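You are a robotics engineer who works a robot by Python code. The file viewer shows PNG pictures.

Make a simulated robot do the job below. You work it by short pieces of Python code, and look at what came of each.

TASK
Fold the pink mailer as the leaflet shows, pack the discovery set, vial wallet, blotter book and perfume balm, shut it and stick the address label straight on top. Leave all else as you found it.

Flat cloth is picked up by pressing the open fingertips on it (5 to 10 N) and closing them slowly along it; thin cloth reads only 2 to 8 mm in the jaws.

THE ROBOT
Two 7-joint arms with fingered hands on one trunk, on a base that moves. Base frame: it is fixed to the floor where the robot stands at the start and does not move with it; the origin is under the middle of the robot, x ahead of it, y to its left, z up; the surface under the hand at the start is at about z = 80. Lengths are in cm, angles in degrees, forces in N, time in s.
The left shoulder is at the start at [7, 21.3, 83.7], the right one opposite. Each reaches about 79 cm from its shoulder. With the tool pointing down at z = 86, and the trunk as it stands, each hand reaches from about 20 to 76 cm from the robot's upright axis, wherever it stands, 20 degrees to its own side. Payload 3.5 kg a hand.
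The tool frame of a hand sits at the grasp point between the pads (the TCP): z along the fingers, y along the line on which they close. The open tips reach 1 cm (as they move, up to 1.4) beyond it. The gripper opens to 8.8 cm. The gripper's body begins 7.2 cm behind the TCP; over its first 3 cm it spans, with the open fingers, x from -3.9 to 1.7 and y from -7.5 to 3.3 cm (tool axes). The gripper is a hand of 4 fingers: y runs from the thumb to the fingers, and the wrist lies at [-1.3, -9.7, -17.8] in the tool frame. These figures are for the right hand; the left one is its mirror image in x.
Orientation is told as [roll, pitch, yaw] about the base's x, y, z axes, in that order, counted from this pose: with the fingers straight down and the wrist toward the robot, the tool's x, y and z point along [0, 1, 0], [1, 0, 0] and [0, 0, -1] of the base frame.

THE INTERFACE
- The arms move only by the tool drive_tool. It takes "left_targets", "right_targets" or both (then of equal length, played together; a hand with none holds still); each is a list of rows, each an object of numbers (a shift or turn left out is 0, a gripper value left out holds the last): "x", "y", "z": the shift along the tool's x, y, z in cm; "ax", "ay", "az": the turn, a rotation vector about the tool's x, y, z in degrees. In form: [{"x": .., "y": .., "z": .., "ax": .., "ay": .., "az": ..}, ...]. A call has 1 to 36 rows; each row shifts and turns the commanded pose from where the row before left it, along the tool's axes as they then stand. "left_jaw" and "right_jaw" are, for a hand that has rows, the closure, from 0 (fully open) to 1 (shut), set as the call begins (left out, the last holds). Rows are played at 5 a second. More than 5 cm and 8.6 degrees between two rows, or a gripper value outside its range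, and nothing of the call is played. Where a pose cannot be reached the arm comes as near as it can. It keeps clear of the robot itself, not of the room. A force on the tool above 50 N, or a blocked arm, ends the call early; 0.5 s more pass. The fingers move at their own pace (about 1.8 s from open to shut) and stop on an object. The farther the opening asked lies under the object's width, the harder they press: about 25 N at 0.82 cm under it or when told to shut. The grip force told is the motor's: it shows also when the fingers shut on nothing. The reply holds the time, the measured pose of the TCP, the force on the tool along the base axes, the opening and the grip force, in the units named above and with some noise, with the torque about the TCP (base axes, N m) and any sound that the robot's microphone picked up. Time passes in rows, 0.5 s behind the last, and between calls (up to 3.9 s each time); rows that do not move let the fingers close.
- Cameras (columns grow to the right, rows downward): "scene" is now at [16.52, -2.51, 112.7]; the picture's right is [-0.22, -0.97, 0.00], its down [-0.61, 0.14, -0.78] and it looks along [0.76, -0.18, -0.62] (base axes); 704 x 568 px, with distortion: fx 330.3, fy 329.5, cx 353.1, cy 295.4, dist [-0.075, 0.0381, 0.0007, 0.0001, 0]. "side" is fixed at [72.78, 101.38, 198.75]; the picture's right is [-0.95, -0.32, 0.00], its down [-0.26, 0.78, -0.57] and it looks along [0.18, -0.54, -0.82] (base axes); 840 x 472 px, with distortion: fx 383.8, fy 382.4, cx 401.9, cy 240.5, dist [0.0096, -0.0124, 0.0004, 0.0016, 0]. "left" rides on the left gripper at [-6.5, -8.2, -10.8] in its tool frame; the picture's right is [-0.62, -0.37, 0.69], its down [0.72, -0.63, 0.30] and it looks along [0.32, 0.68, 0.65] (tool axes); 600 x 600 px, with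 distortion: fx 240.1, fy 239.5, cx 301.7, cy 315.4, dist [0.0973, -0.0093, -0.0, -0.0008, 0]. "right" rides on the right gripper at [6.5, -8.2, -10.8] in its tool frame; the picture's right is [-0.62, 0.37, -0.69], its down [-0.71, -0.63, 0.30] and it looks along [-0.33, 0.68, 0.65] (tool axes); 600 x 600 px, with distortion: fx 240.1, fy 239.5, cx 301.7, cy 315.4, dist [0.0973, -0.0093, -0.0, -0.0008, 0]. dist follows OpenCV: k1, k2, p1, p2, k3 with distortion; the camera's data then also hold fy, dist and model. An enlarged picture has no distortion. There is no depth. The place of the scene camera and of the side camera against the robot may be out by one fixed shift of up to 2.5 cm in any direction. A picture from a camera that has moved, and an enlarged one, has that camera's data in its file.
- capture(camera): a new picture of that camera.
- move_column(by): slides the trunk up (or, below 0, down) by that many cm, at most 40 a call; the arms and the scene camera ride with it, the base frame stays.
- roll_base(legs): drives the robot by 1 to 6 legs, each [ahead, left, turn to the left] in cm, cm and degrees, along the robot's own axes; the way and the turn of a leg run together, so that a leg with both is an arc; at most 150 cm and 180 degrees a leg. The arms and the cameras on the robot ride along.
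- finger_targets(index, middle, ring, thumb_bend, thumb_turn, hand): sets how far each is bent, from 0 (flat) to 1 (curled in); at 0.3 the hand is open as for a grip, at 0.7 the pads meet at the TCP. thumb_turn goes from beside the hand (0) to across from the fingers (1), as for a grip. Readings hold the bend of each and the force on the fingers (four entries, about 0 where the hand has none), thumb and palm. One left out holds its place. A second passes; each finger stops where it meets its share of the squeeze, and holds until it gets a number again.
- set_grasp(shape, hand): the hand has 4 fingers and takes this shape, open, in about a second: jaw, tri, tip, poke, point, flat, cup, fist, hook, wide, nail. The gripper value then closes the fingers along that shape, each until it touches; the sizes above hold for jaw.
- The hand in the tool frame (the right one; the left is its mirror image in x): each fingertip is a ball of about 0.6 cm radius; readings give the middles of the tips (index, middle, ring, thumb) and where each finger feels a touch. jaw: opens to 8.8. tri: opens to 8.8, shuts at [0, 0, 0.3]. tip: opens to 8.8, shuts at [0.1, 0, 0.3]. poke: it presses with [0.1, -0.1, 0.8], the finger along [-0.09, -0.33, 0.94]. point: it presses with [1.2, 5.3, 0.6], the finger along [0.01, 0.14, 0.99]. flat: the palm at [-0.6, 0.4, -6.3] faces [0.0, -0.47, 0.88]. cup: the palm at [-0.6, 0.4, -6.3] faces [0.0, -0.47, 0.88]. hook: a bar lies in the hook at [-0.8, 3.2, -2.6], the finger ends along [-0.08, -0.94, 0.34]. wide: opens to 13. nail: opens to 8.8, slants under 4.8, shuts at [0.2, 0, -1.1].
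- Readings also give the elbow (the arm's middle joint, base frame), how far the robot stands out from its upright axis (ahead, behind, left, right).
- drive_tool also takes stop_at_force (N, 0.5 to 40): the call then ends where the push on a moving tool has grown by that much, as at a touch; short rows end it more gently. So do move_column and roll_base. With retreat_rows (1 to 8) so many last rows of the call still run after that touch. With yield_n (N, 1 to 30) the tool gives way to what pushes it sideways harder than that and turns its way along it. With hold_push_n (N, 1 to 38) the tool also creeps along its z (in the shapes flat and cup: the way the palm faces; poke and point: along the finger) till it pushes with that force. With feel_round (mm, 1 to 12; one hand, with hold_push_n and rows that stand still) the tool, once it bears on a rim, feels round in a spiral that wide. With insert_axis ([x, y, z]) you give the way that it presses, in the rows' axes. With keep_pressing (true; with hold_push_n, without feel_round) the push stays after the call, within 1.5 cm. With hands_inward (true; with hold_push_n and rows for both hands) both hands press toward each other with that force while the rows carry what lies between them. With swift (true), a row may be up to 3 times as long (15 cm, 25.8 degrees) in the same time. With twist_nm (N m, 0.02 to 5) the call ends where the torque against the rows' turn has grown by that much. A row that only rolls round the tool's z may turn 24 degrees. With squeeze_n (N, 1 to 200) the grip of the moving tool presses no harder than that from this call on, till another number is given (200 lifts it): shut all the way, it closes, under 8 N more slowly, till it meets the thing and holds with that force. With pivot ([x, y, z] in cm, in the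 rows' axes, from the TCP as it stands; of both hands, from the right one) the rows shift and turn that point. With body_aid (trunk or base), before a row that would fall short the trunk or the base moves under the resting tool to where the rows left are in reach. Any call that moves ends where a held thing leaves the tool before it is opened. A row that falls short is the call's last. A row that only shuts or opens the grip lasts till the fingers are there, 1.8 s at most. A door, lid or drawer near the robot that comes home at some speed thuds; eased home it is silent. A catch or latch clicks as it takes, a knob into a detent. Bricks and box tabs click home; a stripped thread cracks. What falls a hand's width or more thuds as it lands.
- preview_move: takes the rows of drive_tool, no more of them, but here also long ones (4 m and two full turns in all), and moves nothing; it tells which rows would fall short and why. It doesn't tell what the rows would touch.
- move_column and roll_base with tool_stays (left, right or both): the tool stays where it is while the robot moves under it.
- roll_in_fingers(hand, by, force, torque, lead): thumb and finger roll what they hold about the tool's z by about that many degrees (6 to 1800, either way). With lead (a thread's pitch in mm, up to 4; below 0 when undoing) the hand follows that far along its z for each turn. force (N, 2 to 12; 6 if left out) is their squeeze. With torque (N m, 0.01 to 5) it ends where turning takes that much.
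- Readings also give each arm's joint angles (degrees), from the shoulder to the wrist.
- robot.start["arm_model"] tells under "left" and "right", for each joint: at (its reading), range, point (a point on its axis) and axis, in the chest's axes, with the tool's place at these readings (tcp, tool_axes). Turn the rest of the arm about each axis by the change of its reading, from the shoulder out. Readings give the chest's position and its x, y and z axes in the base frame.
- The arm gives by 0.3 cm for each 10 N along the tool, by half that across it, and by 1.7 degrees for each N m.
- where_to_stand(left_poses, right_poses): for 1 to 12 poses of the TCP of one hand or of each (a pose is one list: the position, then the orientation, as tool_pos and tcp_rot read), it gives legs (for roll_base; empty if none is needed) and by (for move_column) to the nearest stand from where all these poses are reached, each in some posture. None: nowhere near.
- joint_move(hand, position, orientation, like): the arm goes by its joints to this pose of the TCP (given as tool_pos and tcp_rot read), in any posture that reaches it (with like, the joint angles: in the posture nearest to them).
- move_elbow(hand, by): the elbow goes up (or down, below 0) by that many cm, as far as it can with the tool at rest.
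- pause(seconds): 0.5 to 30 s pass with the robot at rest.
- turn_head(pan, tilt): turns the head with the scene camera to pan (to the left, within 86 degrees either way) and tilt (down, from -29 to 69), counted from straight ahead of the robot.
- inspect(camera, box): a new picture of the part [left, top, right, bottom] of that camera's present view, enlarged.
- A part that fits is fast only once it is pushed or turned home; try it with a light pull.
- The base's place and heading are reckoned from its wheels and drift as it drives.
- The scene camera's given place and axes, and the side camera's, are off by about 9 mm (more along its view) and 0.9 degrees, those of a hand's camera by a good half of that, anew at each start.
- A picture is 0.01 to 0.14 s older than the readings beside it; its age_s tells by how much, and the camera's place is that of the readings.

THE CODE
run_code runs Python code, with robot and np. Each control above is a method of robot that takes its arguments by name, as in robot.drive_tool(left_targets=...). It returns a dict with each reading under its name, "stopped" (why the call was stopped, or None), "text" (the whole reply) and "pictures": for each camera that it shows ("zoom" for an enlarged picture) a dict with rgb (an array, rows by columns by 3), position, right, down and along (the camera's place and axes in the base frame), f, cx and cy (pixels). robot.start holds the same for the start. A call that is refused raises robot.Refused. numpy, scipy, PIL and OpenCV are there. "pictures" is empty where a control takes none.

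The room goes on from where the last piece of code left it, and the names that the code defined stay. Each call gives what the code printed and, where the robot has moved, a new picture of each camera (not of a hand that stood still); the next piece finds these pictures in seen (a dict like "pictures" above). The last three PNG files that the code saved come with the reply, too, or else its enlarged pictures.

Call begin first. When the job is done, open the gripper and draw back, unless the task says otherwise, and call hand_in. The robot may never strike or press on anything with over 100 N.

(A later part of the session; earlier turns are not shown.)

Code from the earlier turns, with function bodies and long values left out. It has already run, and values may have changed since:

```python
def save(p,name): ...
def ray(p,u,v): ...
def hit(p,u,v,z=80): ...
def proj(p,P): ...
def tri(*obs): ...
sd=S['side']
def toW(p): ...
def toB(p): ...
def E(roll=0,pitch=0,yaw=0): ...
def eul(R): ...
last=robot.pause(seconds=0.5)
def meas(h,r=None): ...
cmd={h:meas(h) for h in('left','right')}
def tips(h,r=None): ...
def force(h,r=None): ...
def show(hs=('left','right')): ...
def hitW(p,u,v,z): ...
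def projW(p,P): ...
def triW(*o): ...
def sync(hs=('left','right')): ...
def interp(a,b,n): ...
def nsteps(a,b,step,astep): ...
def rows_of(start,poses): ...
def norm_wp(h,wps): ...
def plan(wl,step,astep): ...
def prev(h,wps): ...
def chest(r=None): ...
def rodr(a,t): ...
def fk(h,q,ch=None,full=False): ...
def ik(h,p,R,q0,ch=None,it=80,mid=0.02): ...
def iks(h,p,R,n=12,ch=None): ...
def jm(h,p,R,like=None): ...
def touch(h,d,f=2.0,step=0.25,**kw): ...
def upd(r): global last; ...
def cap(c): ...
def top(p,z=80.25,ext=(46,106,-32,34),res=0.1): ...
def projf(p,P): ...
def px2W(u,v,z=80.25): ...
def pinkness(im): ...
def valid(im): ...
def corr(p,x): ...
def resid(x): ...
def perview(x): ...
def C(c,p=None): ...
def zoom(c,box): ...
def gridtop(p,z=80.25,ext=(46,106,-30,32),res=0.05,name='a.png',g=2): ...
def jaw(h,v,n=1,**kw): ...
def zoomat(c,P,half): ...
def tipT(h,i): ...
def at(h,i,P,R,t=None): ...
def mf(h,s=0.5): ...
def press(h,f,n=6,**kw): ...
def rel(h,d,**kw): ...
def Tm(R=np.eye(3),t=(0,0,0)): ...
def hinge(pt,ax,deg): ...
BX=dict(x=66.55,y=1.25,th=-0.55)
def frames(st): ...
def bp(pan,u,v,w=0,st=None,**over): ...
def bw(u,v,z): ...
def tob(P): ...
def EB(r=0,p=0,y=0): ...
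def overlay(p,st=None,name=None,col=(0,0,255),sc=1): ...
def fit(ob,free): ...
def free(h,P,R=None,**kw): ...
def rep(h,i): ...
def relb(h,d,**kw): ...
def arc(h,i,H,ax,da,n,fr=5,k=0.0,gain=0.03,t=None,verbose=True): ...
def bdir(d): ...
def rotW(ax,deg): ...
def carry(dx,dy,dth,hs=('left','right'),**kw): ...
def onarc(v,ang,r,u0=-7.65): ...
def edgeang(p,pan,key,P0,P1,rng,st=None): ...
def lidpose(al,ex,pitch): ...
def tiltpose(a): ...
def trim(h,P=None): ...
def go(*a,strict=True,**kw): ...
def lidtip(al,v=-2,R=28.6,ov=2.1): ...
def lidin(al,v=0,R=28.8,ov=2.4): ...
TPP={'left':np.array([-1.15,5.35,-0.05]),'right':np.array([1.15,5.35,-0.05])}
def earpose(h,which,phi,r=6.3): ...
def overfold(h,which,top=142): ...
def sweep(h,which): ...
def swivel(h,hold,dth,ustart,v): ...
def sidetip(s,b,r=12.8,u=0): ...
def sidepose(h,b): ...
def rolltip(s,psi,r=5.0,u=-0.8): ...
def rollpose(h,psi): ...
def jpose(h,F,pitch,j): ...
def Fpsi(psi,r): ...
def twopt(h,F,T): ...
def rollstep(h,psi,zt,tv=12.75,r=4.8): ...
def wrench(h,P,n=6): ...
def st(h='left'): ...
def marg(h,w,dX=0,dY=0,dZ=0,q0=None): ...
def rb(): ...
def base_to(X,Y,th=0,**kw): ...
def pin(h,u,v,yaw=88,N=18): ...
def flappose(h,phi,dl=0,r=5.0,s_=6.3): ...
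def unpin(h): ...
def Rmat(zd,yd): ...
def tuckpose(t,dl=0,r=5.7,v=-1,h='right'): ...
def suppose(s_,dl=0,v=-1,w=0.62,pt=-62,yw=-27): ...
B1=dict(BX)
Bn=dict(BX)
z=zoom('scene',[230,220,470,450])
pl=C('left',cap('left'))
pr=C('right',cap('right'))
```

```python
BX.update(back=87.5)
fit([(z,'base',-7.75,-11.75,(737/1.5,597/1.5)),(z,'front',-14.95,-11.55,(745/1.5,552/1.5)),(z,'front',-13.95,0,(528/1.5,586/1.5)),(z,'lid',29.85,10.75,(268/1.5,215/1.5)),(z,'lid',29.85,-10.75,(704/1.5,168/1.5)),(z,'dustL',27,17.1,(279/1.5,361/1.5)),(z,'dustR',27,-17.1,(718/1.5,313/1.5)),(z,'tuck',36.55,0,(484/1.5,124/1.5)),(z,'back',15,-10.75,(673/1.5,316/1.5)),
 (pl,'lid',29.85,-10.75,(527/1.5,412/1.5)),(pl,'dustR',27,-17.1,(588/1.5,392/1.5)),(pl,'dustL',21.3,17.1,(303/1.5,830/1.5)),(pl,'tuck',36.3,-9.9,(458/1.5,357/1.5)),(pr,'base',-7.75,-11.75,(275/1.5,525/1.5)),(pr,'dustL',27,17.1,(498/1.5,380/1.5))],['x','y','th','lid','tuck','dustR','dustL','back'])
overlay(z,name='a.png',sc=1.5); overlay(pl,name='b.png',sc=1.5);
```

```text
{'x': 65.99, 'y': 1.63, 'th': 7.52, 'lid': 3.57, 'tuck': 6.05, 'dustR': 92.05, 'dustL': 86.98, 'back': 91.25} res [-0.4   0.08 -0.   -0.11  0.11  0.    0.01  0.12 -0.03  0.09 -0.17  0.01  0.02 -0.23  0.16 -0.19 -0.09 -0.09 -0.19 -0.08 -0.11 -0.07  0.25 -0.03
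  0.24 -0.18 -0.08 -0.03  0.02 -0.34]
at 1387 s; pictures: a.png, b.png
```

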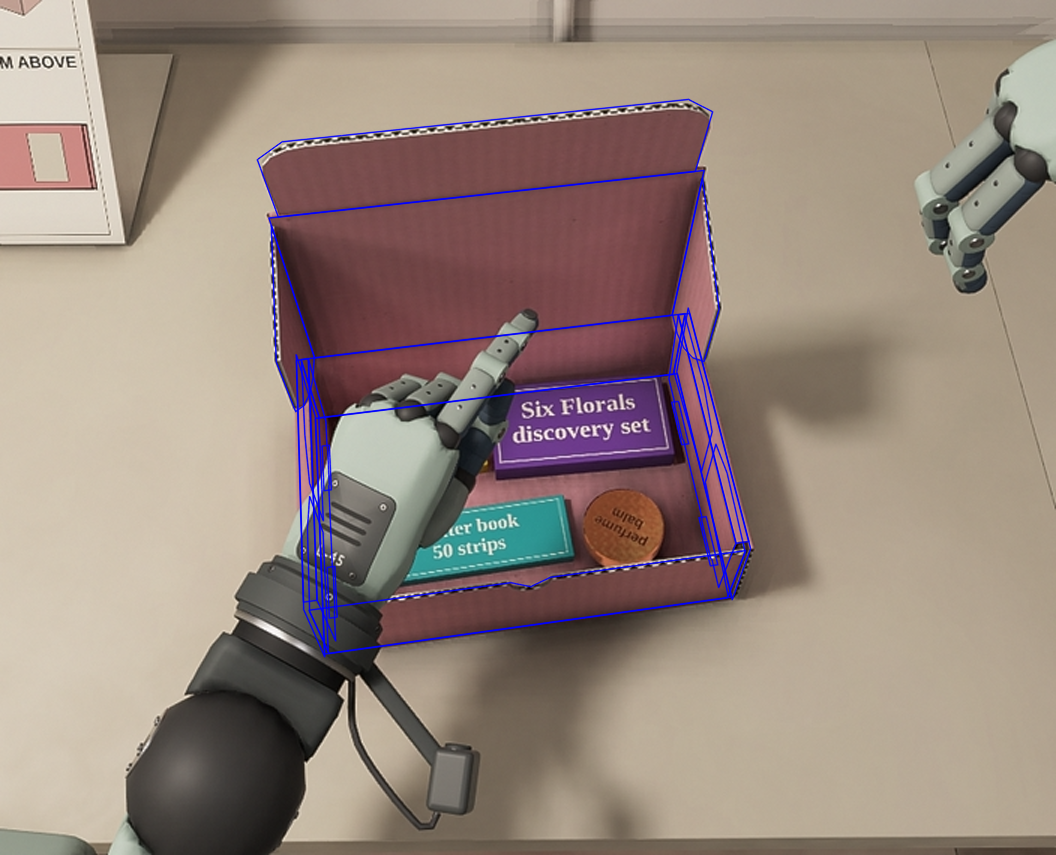

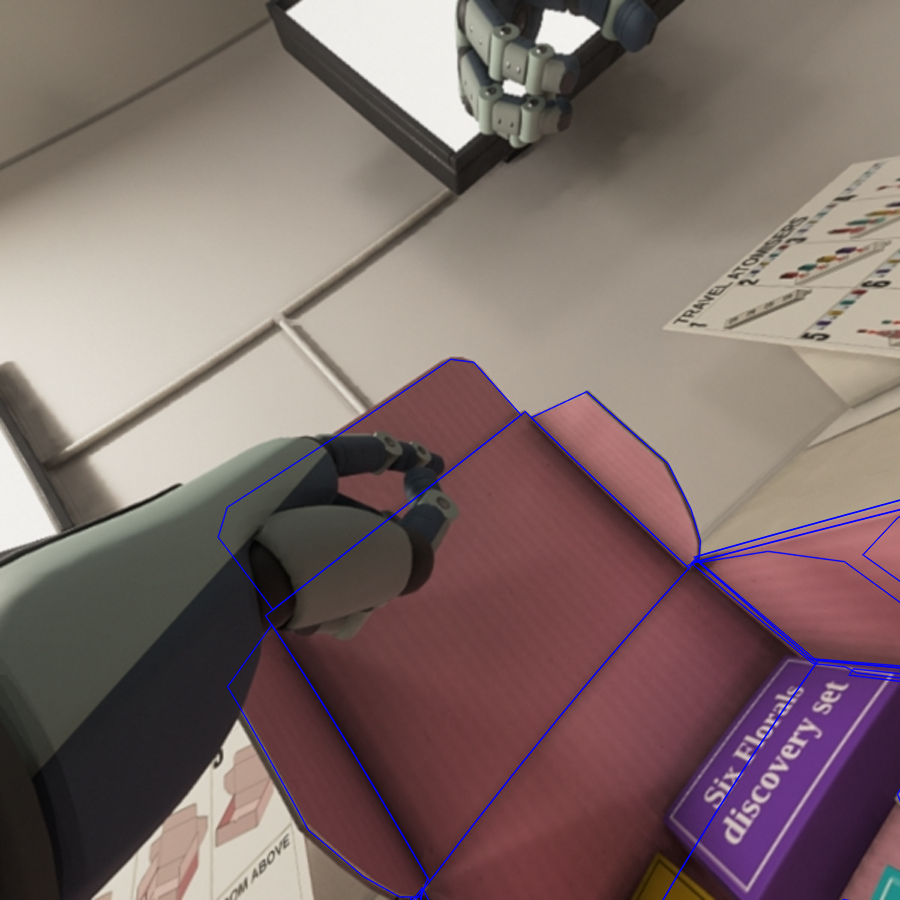

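```python
print(last['left_fingertips'])
def edgepose(t,lean,pt=-80,ov=1.7,v=-1.5,up=0.0,yw=-22):
    st={**BX,'tuck':t,'lid':lean-(BX['back']-90)}
    Pe=bp('tuck',36.55,v,-0.1,st=st); R=EB(0,pt,yw); fd=R@np.array([-0.01,0.14,0.99]); n=R@np.array([0,0.99,-0.14])
    return at('left',0,Pe+fd*ov+n*(0.7+up),R,TPP['left'])
for t,le,pt in ((6,4.8,-82),(45,4,-82),(90,0,-76),(115,-2,-66)):
    w=edgepose(t,le,pt); print(t,tob(w[0]+w[1]@TPP['left']),'wr',tob(w[0]+w[1]@[1.3,-9.7,-17.8]),'cam',tob(w[0]+w[1]@[-6.5,-8.2,-10.8]),marg('left',w))
RR=EB(0,0,90); print(marg('right',(bw(-4.3,-11.45,85.3),RR)))
go(right=[(bw(-6,-16,100),RR),(bw(-4.6,-11.45,91),RR)],step=2.5,quiet=True)
go(right=[(bw(-4.6,-11.45,85.3),RR)],step=1,stop_at_force=3); jaw('right',1,n=6,squeeze_n=20); show(('right',))
w=edgepose(6,4.8,-82,up=1.5)
go(left=[(w[0]+bdir([-6,0,0])+[0,0,-3],EB(0,-75,-24)),(w[0]+bdir([-4,0,0])+[0,0,0.5],w[1]),w],step=1.5,astep=5); rep('left',0)
z=zoom('scene',[230,220,470,450]); overlay(z,name='a.png',sc=1.5); pl=C('left',cap('left')); overlay(pl,name='b.png',sc=1.5);
```

```text
[[-1.22, 5.33, 0.02], [0.75, -0.55, -4.76], [2.09, -0.82, -5.3], [-1.52, 2.59, -2.25]]
6 [  6.66  -2.15 109.65] wr [-10.66   7.49  97.21] cam [-6.96 -2.42 97.73] e 0.00 m 12 d 39.3 q [  37.   24.   94.  102.  -72.    5. -159.] elb [43. 30. 98.]
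45 [  3.03  -2.15 107.53] wr [-14.29   7.49  95.1 ] cam [-10.59  -2.42  95.61] e 0.00 m 8 d 38.3 q [  29.   23.   96.  105.  -72.   -1. -164.] elb [40. 30. 96.]
90 [  2.42  -2.18 103.02] wr [-16.01   7.91  92.71] cam [-12.3   -2.    92.47] e 0.00 m 8 d 38.8 q [  25.   23.   95.  103.  -72.    0. -164.] elb [38. 30. 95.]
115 [  3.49  -2.2  100.07] wr [-16.3    8.44  93.54] cam [-12.73  -1.42  92.06] e 0.00 m 8 d 37.8 q [  28.   26.   92.  106.  -72.   12. -164.] elb [39. 31. 96.]
e 0.00 m 45 d 43.6 q [ 109.   22.   23.   96.   -7.  -26. -105.] elb [ 53. -31. 127.]
right p [ 63.08 -10.43  85.46] rpy [ 0.2 -0.1 97.2] F [0.1 0.8 0.5] open 0.59 ff [9.9, 8.3, 0.0, 0.1, 18.0, 0.0]
F [-0.1 -0.4  0.4] tip [  6.62  -2.48 111.12] ff [0.0, 0.0, 0.1, 0.0, 0.0, 0.1] | other F [-0.2 -0.3  0.1]
at 1398 s; pictures: scene, right, left, side, a.png, b.png
```

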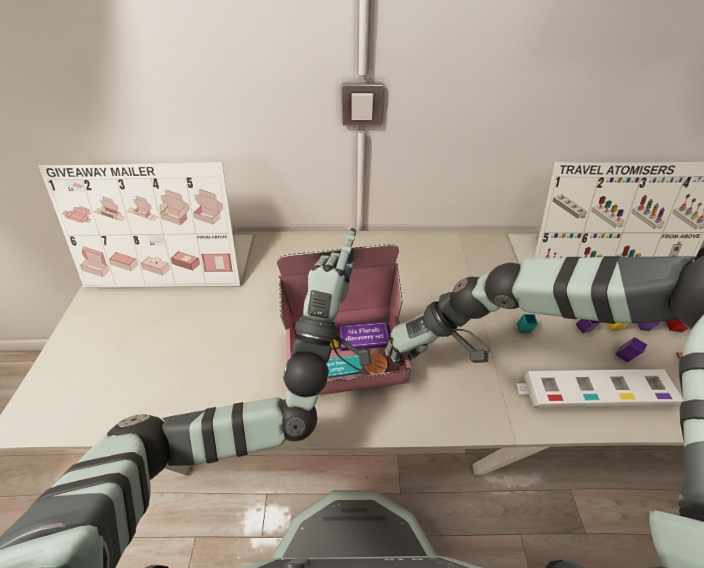

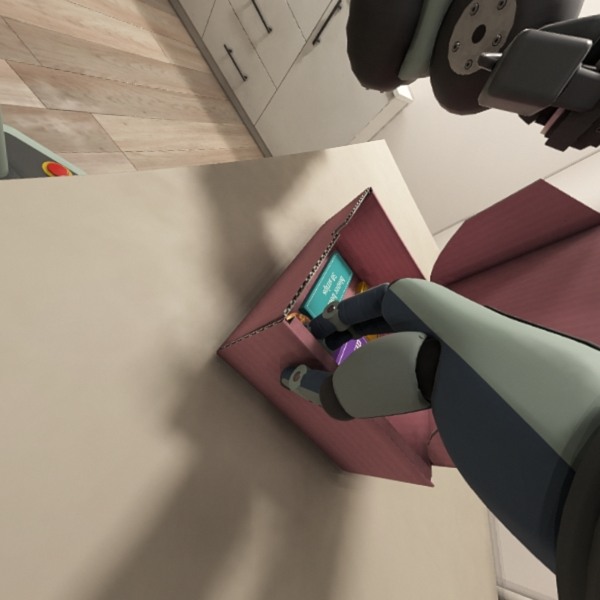

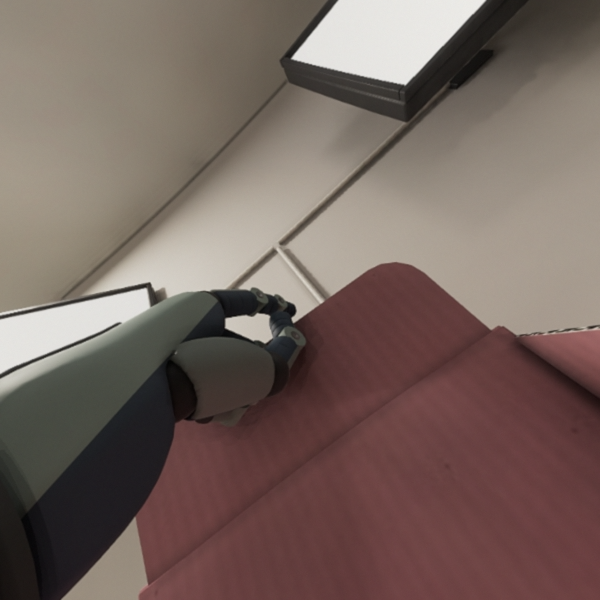

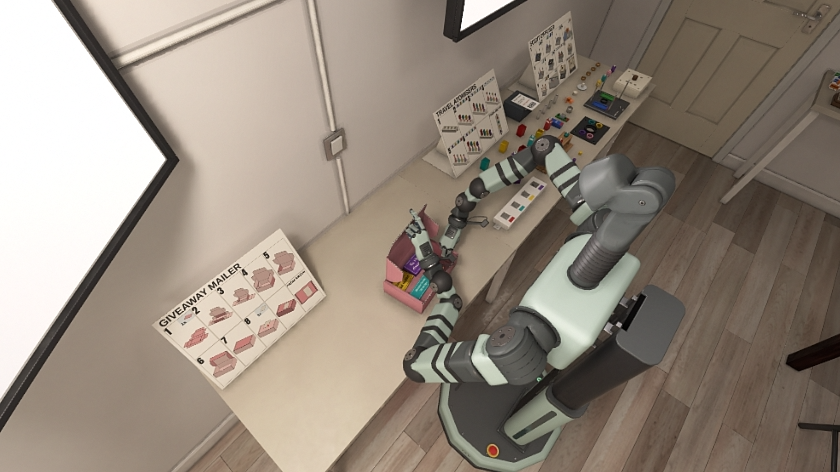

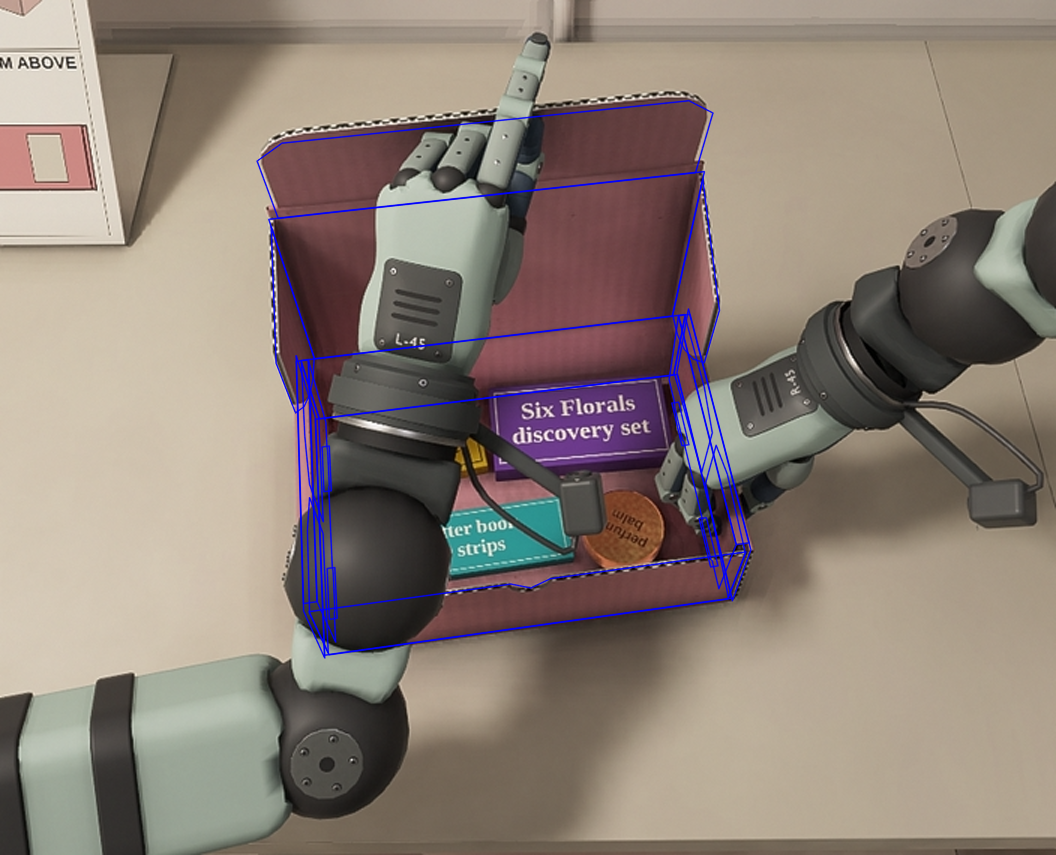

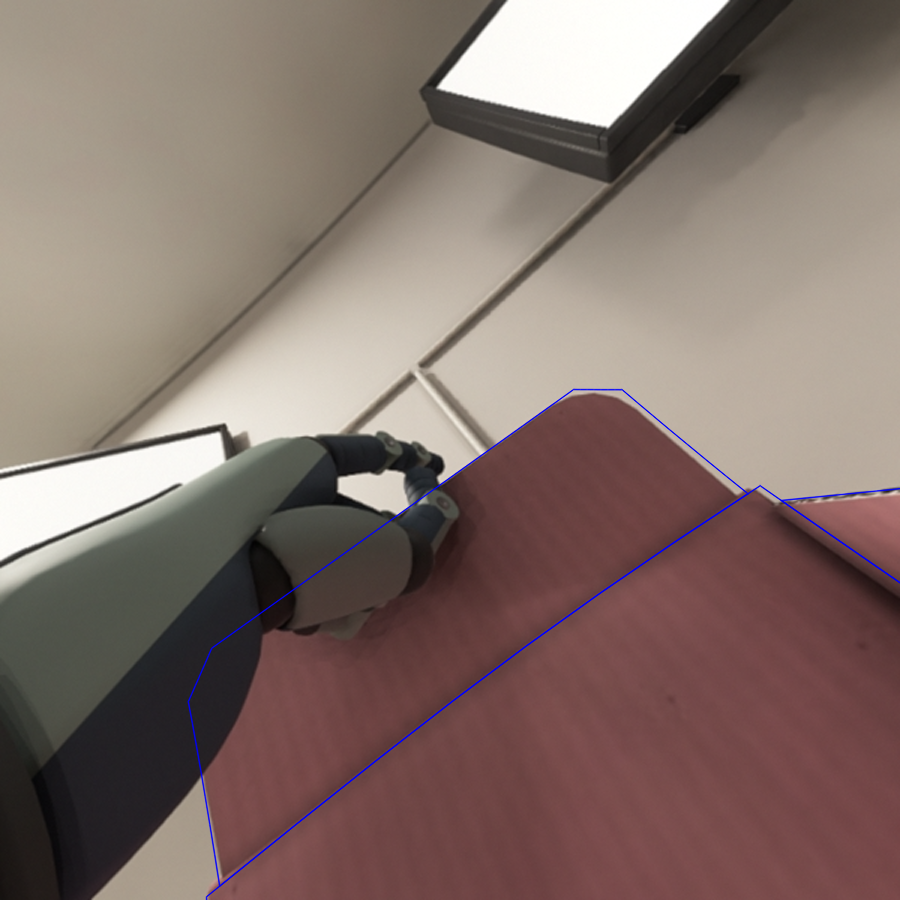

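```python
upd(robot.finger_targets(thumb_bend=1.0,thumb_turn=1.0,hand='left')); upd(robot.pause(seconds=0.6)); print(last['left_fingertips'])
BX['lid']=2.3; le0=BX['back']-90+BX['lid']
go(left=[edgepose(6,le0,-82,ov=2.0,up=0.7)],step=0.5,quiet=True)
r=go(left=[edgepose(6,le0,-82,ov=2.0,up=-0.4)],step=0.15,stop_at_force=2); rep('left',0); print(last['left_touch'])
pl=C('left',cap('left')); overlay(pl,name='a.png',sc=1.5)
for t,le in ((14,5),(24,6),(34,6),(44,6)):
    r=go(left=[edgepose(t,le,-82,ov=2.0,up=-0.25)],step=0.3,hold=2,stop_at_force=11,quiet=True); rep('left',0)
    if r['stopped']: break
pl=C('left',cap('left')); overlay(pl,{**BX,'tuck':t,'lid':le-1.25},name='b.png',sc=1.5);
z=zoom('scene',[230,220,470,450]); overlay(z,{**BX,'tuck':t,'lid':le-1.25},name='c.png',sc=1.5);
```

```text
[[-1.22, 5.33, 0.02], [0.75, -0.55, -4.76], [2.09, -0.82, -5.3], [-1.24, 2.91, -2.61]]
STOPPED: stopped in row 8 (left hand): the force on the tool changed by as much as was asked; the c
F [-0.1  0.4  1.5] tip [  7.17  -2.39 109.69] ff [1.5, 0.0, 0.0, 0.0, 0.0, 0.1] | other F [-0.3 -0.6  0.5]
[[-1.15, 4.59, -1.62], None, None, None]
F [-0.8 -1.4  3.1] tip [  5.67  -2.39 109.47] ff [2.9, 0.0, 0.0, 0.0, 0.0, 0.0] | other F [0.2 2.  0.2]
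F [-0.  -1.2  3.1] tip [  4.24  -2.2  109.12] ff [3.1, 0.1, 0.0, 0.0, 0.1, 0.0] | other F [0.1 1.  0.2]
F [-1.8 -1.   4.5] tip [  3.06  -2.34 109.21] ff [4.4, 0.0, 0.0, 0.0, 0.0, 0.0] | other F [ 1.8  1.3 -0.5]
F [-0.5 -0.9  3.5] tip [  1.92  -2.09 109.1 ] ff [4.0, 0.0, 0.0, 0.1, 0.0, 0.1] | other F [1.6 1.4 1. ]
at 1410 s; pictures: scene, left, side, a.png, b.png, c.png
```

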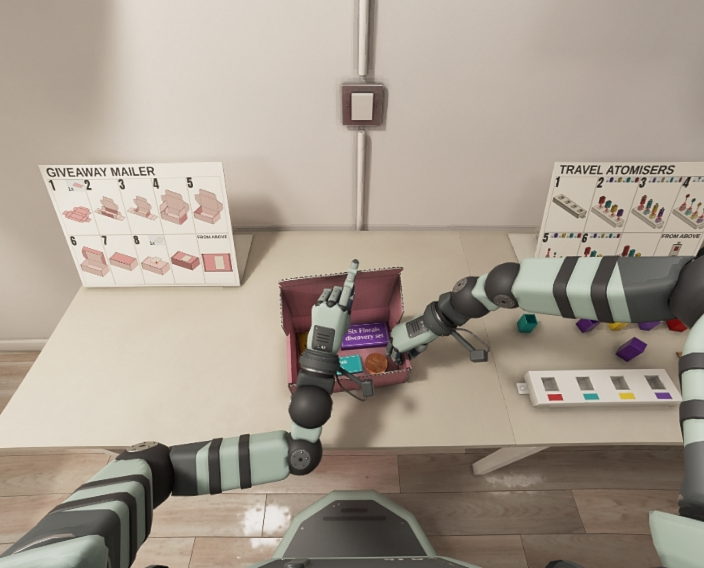

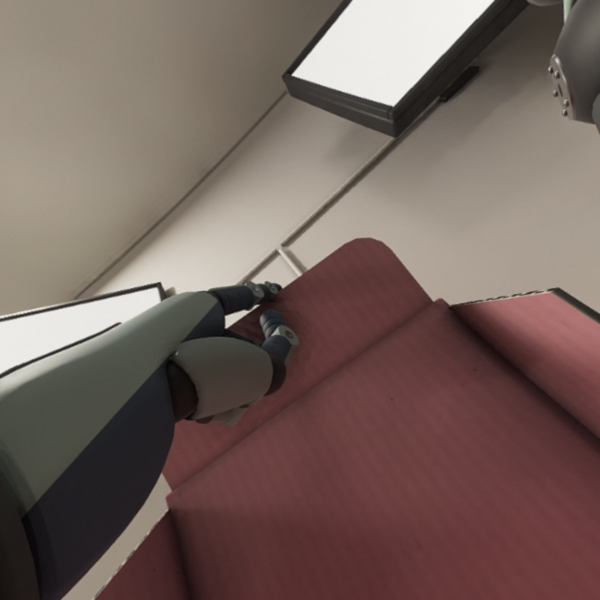

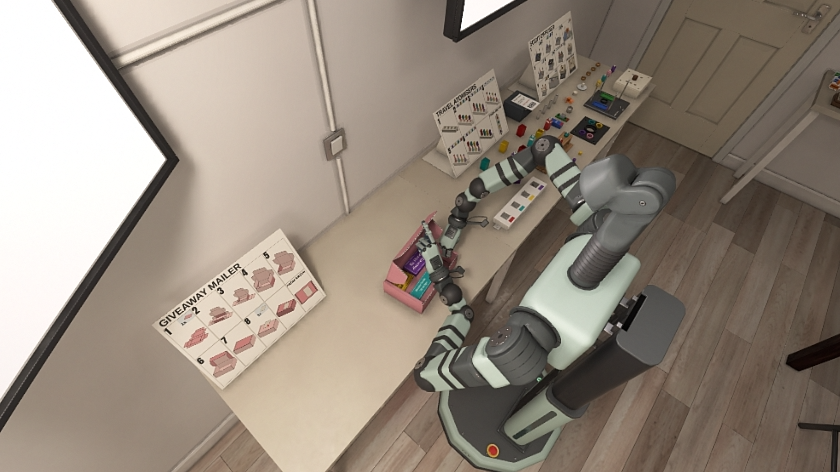

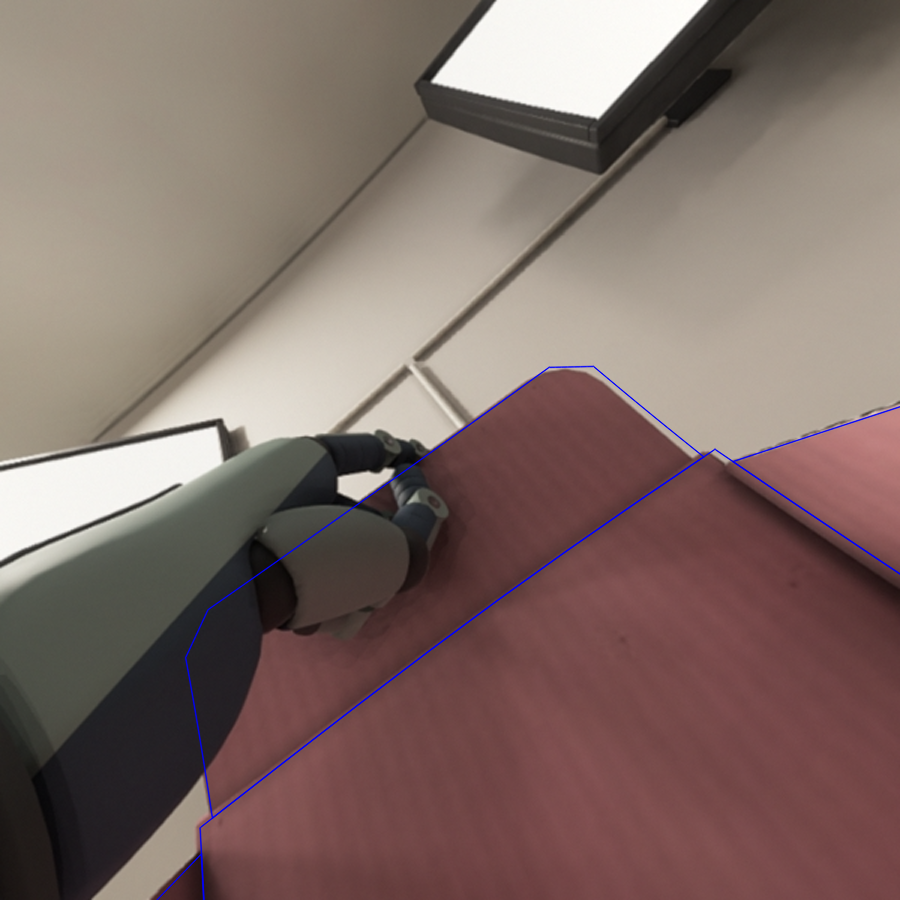

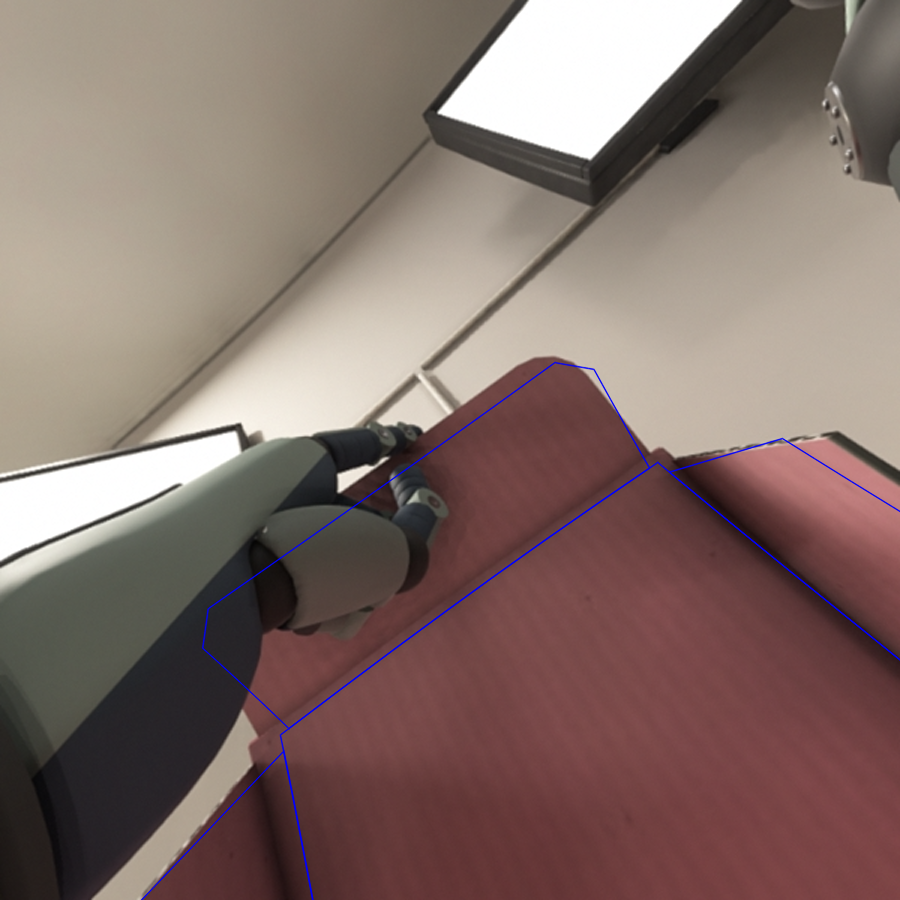

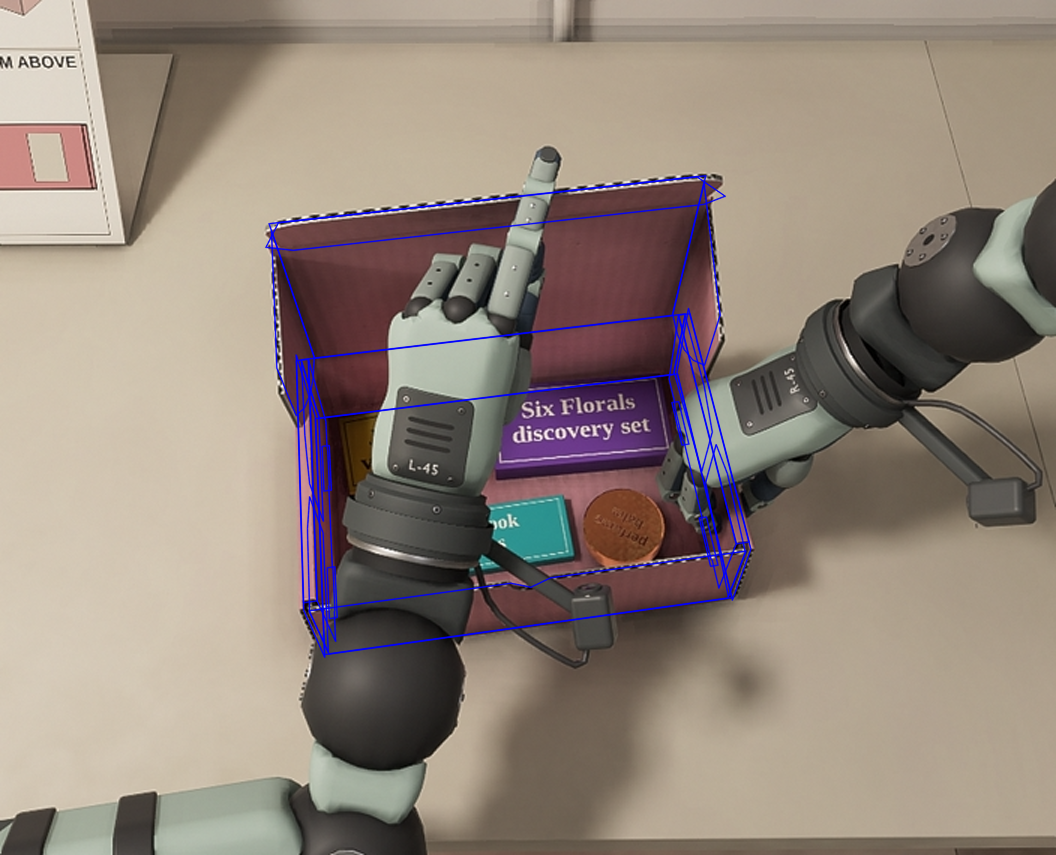

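```python
print(last['left_bend'],last['left_fingertips'])
upd(robot.drive_tool(left_targets=[{}]*5,squeeze_n=200)); rep('left',0); print(last['left_bend'],last['left_fingertips'],last['left_touch'])
pl=C('left',cap('left')); overlay(pl,{**BX,'tuck':t,'lid':le-1.25},name='b.png',sc=1.5);
```

```text
[0.12, 1.0, 1.0, 1.0, 0.9] [[-1.39, 6.98, -0.89], [0.75, -0.55, -4.76], [2.09, -0.82, -5.3], [-1.24, 2.91, -2.61]]
F [ 0.  -1.4  2.8] tip [  1.95  -2.17 109.  ] ff [3.8, 0.0, 0.0, 0.1, 0.0, 0.1] | other F [0.8 1.6 0.6]
[0.12, 1.0, 1.0, 1.0, 0.94] [[-1.46, 6.89, -0.81], [0.75, -0.55, -4.76], [2.09, -0.82, -5.3], [-0.91, 3.03, -2.89]] [[-1.22, 5.63, -1.81], None, None, None]
at 1411 s; pictures: scene, side, b.png
```

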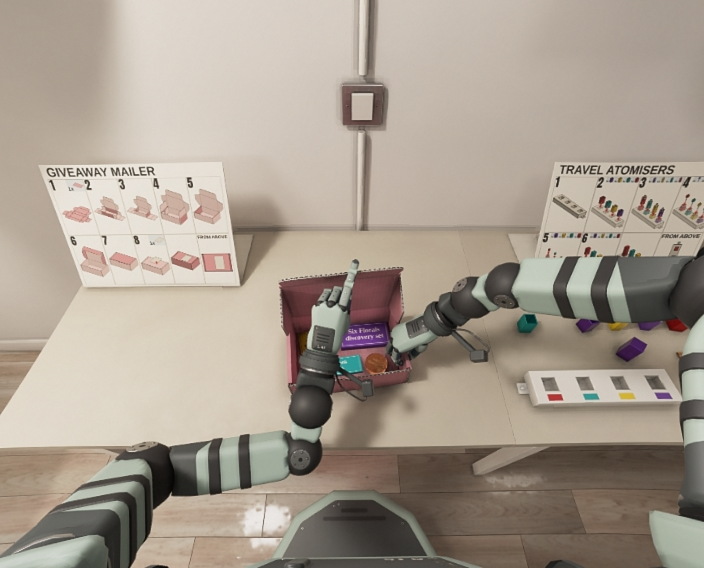

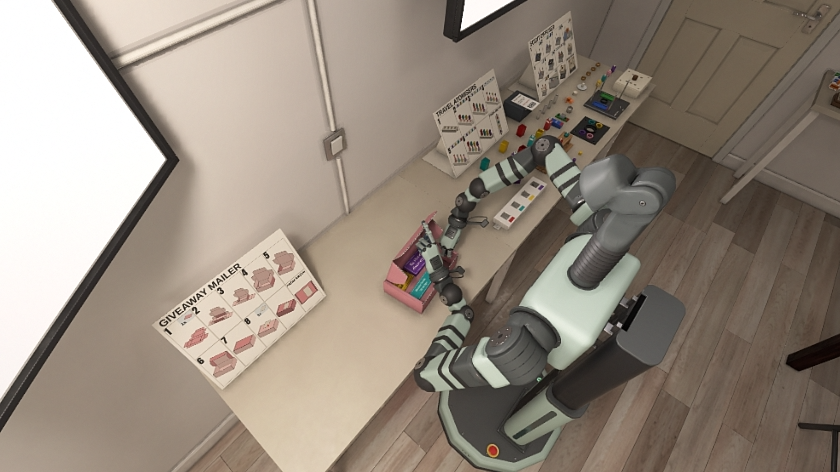

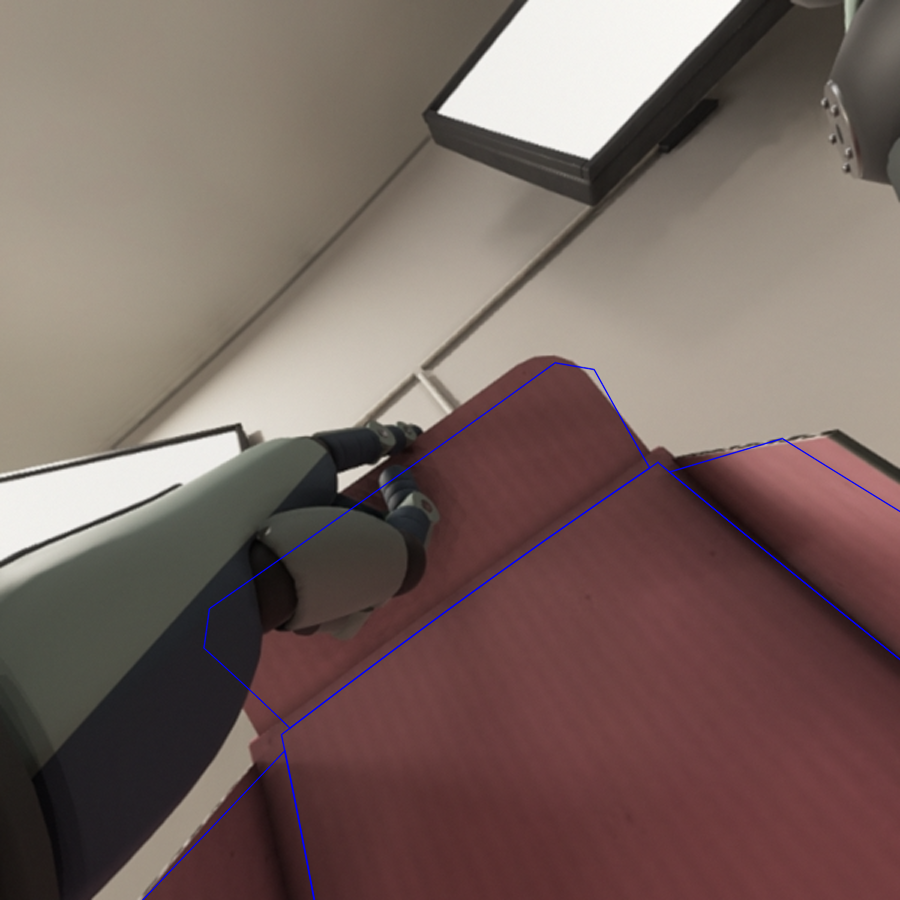

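```python
upd(robot.finger_targets(index=0.24,hand='left')); rep('left',0); print(last['left_bend'],last['left_fingertips'],last['left_touch'])
pl=C('left',cap('left')); overlay(pl,{**BX,'tuck':t,'lid':le-1.25},name='b.png',sc=1.5);
```

```text
F [-1.9 -2.5  9.1] tip [  2.17  -1.78 109.05] ff [8.9, 0.0, 0.1, 0.1, 0.0, 0.1] | other F [ 0.6  1.  -0.2]
[0.14, 1.0, 1.0, 1.0, 0.94] [[-0.73, 6.65, -0.68], [0.75, -0.55, -4.76], [2.09, -0.82, -5.3], [-0.91, 3.03, -2.89]] [[-0.74, 5.49, -1.5], None, None, None]
at 1412 s; pictures: scene, side, b.png
```

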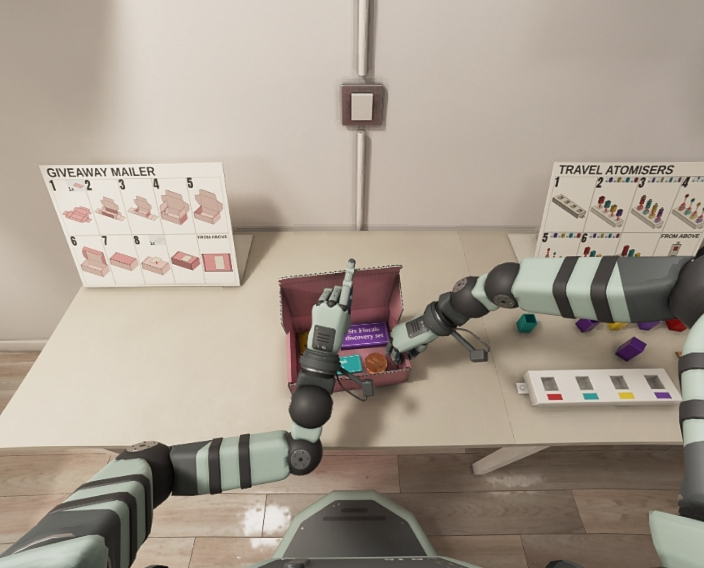

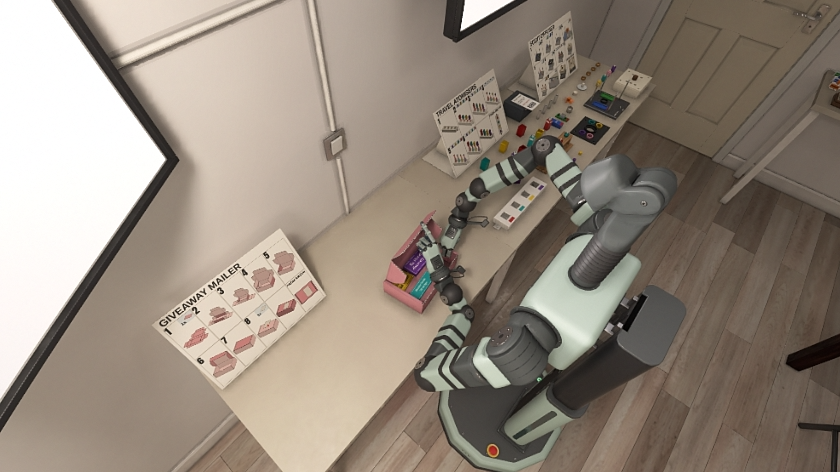

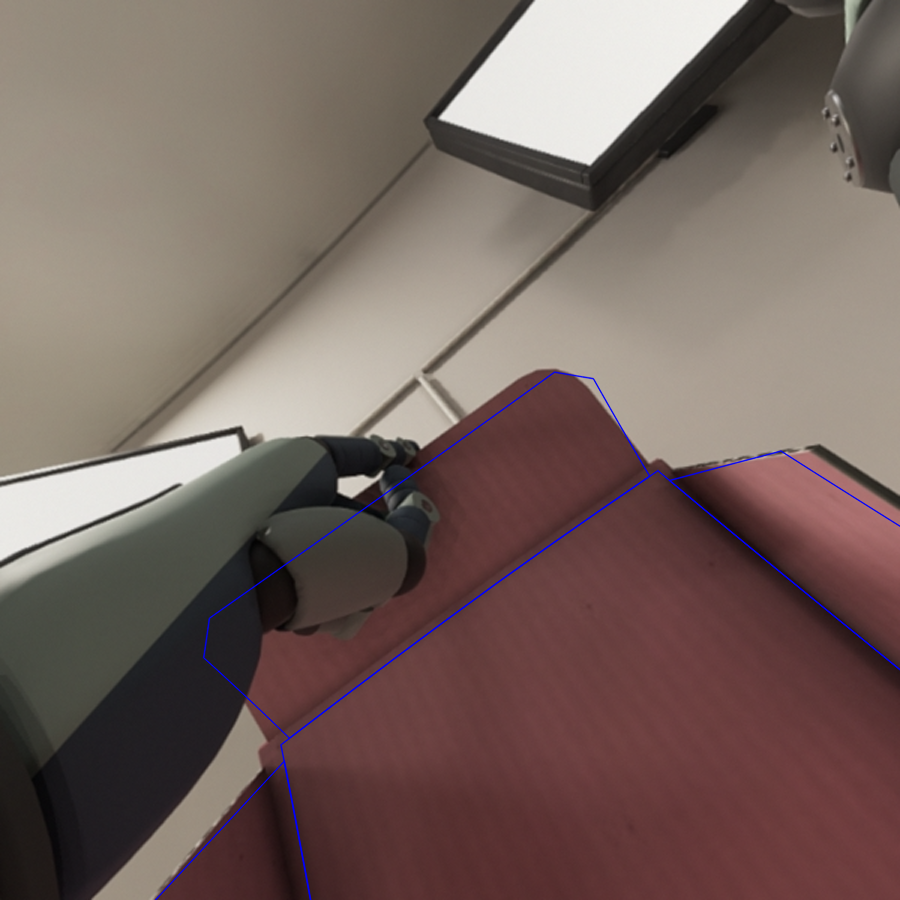

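```python
def fitlid(pl,z=None,**kw): pass
for i in range(4):
    r=go(left=[cmd['left'][0]+bdir([-0.55,0,0])+[0,0,-0.45]],step=0.25,hold=2,quiet=True); rep('left',0); print('   ',last['left_bend'][0],last['left_touch'][0])
pl=C('left',cap('left')); overlay(pl,{**BX,'tuck':45,'lid':10},name='b.png',sc=1.5);
z=zoom('scene',[230,220,470,450]); overlay(z,{**BX,'tuck':45,'lid':10},name='c.png',sc=1.5);
```

```text
F [-1.5 -0.6  6.9] tip [  1.9   -1.36 108.53] ff [6.4, 0.0, 0.1, 0.0, 0.1, 0.0] | other F [-0.6  0.7  0.8]
    0.15 [-0.45, 6.37, -0.53]
F [0.2 0.4 0. ] tip [  1.97  -1.66 106.86] ff [0.0, 0.0, 0.0, 0.0, 0.1, 0.0] | other F [0.  1.2 0.7]
Traceback (most recent call last):
  File "code167", line 3, in <module>
    r=go(left=[cmd['left'][0]+bdir([-0.55,0,0])+[0,0,-0.45]],step=0.25,hold=2,quiet=True); rep('left',0); print('   ',last['left_bend'][0],last['left_touch'][0])
                                                                                                                                           ~~~~^^^^^^^^^^^^^^
KeyError: 'left_touch'
at 1414 s; pictures: scene, left, side
```

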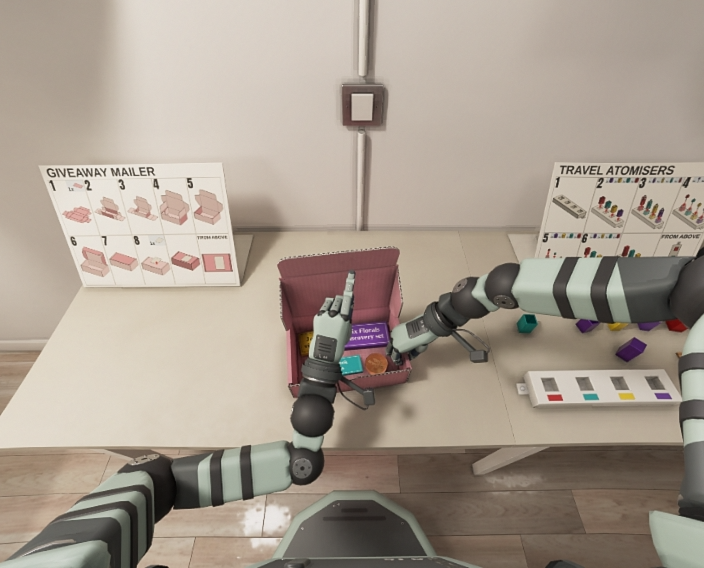

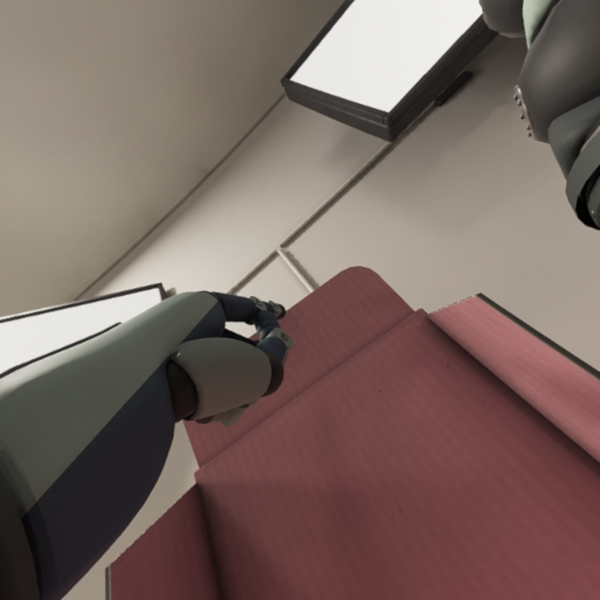

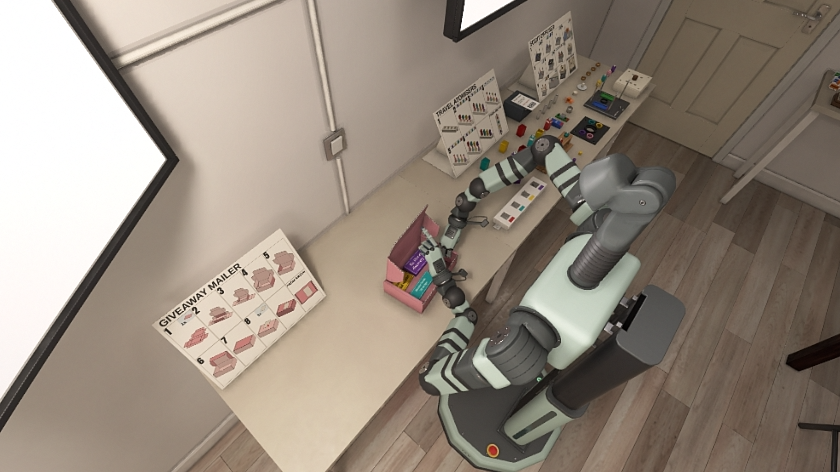

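```python
sync('left')
go(left=[at('left',0,bw(-3,-1,110),EB(0,-60,-22))],step=1.5,astep=5,quiet=True)
upd(robot.set_grasp(shape='flat',hand='left')); upd(robot.pause(seconds=1.2)); print(last['left_fingertips'],last['left_bend']); print([tob(t) for t in tips('left')])
z=zoom('scene',[230,220,470,450]); overlay(z,name='a.png',sc=1.5); pl=C('left',cap('left')); overlay(pl,name='b.png',sc=1.5); sd=zoom('side',[360,190,480,330]); save(sd,'c.png')
```

```text
>> left hand out of reach, approached as far as the arm can: row 2 (row 2: joint 5, 7 at its end (1 is at the shoulder); short by 0.4 cm and 1.0 degrees)
Traceback (most recent call last):
  File "code168", line 2, in <module>
    go(left=[at('left',0,bw(-3,-1,110),EB(0,-60,-22))],step=1.5,astep=5,quiet=True)
    ~~^^^^^^^^^^^^^^^^^^^^^^^^^^^^^^^^^^^^^^^^^^^^^^^^^^^^^^^^^^^^^^^^^^^^^^^^^^^^^
  File "code49", line 5, in go
    if strict and ('out of reach' in r['text'] or (r['stopped'] and 'stop_at_force' not in kw)): raise RuntimeError('move fell short')
                                                                                                 ^^^^^^^^^^^^^^^^^^^^^^^^^^^^^^^^^^^^^
RuntimeError: move fell short
at 1415 s; pictures: scene, left, side
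```

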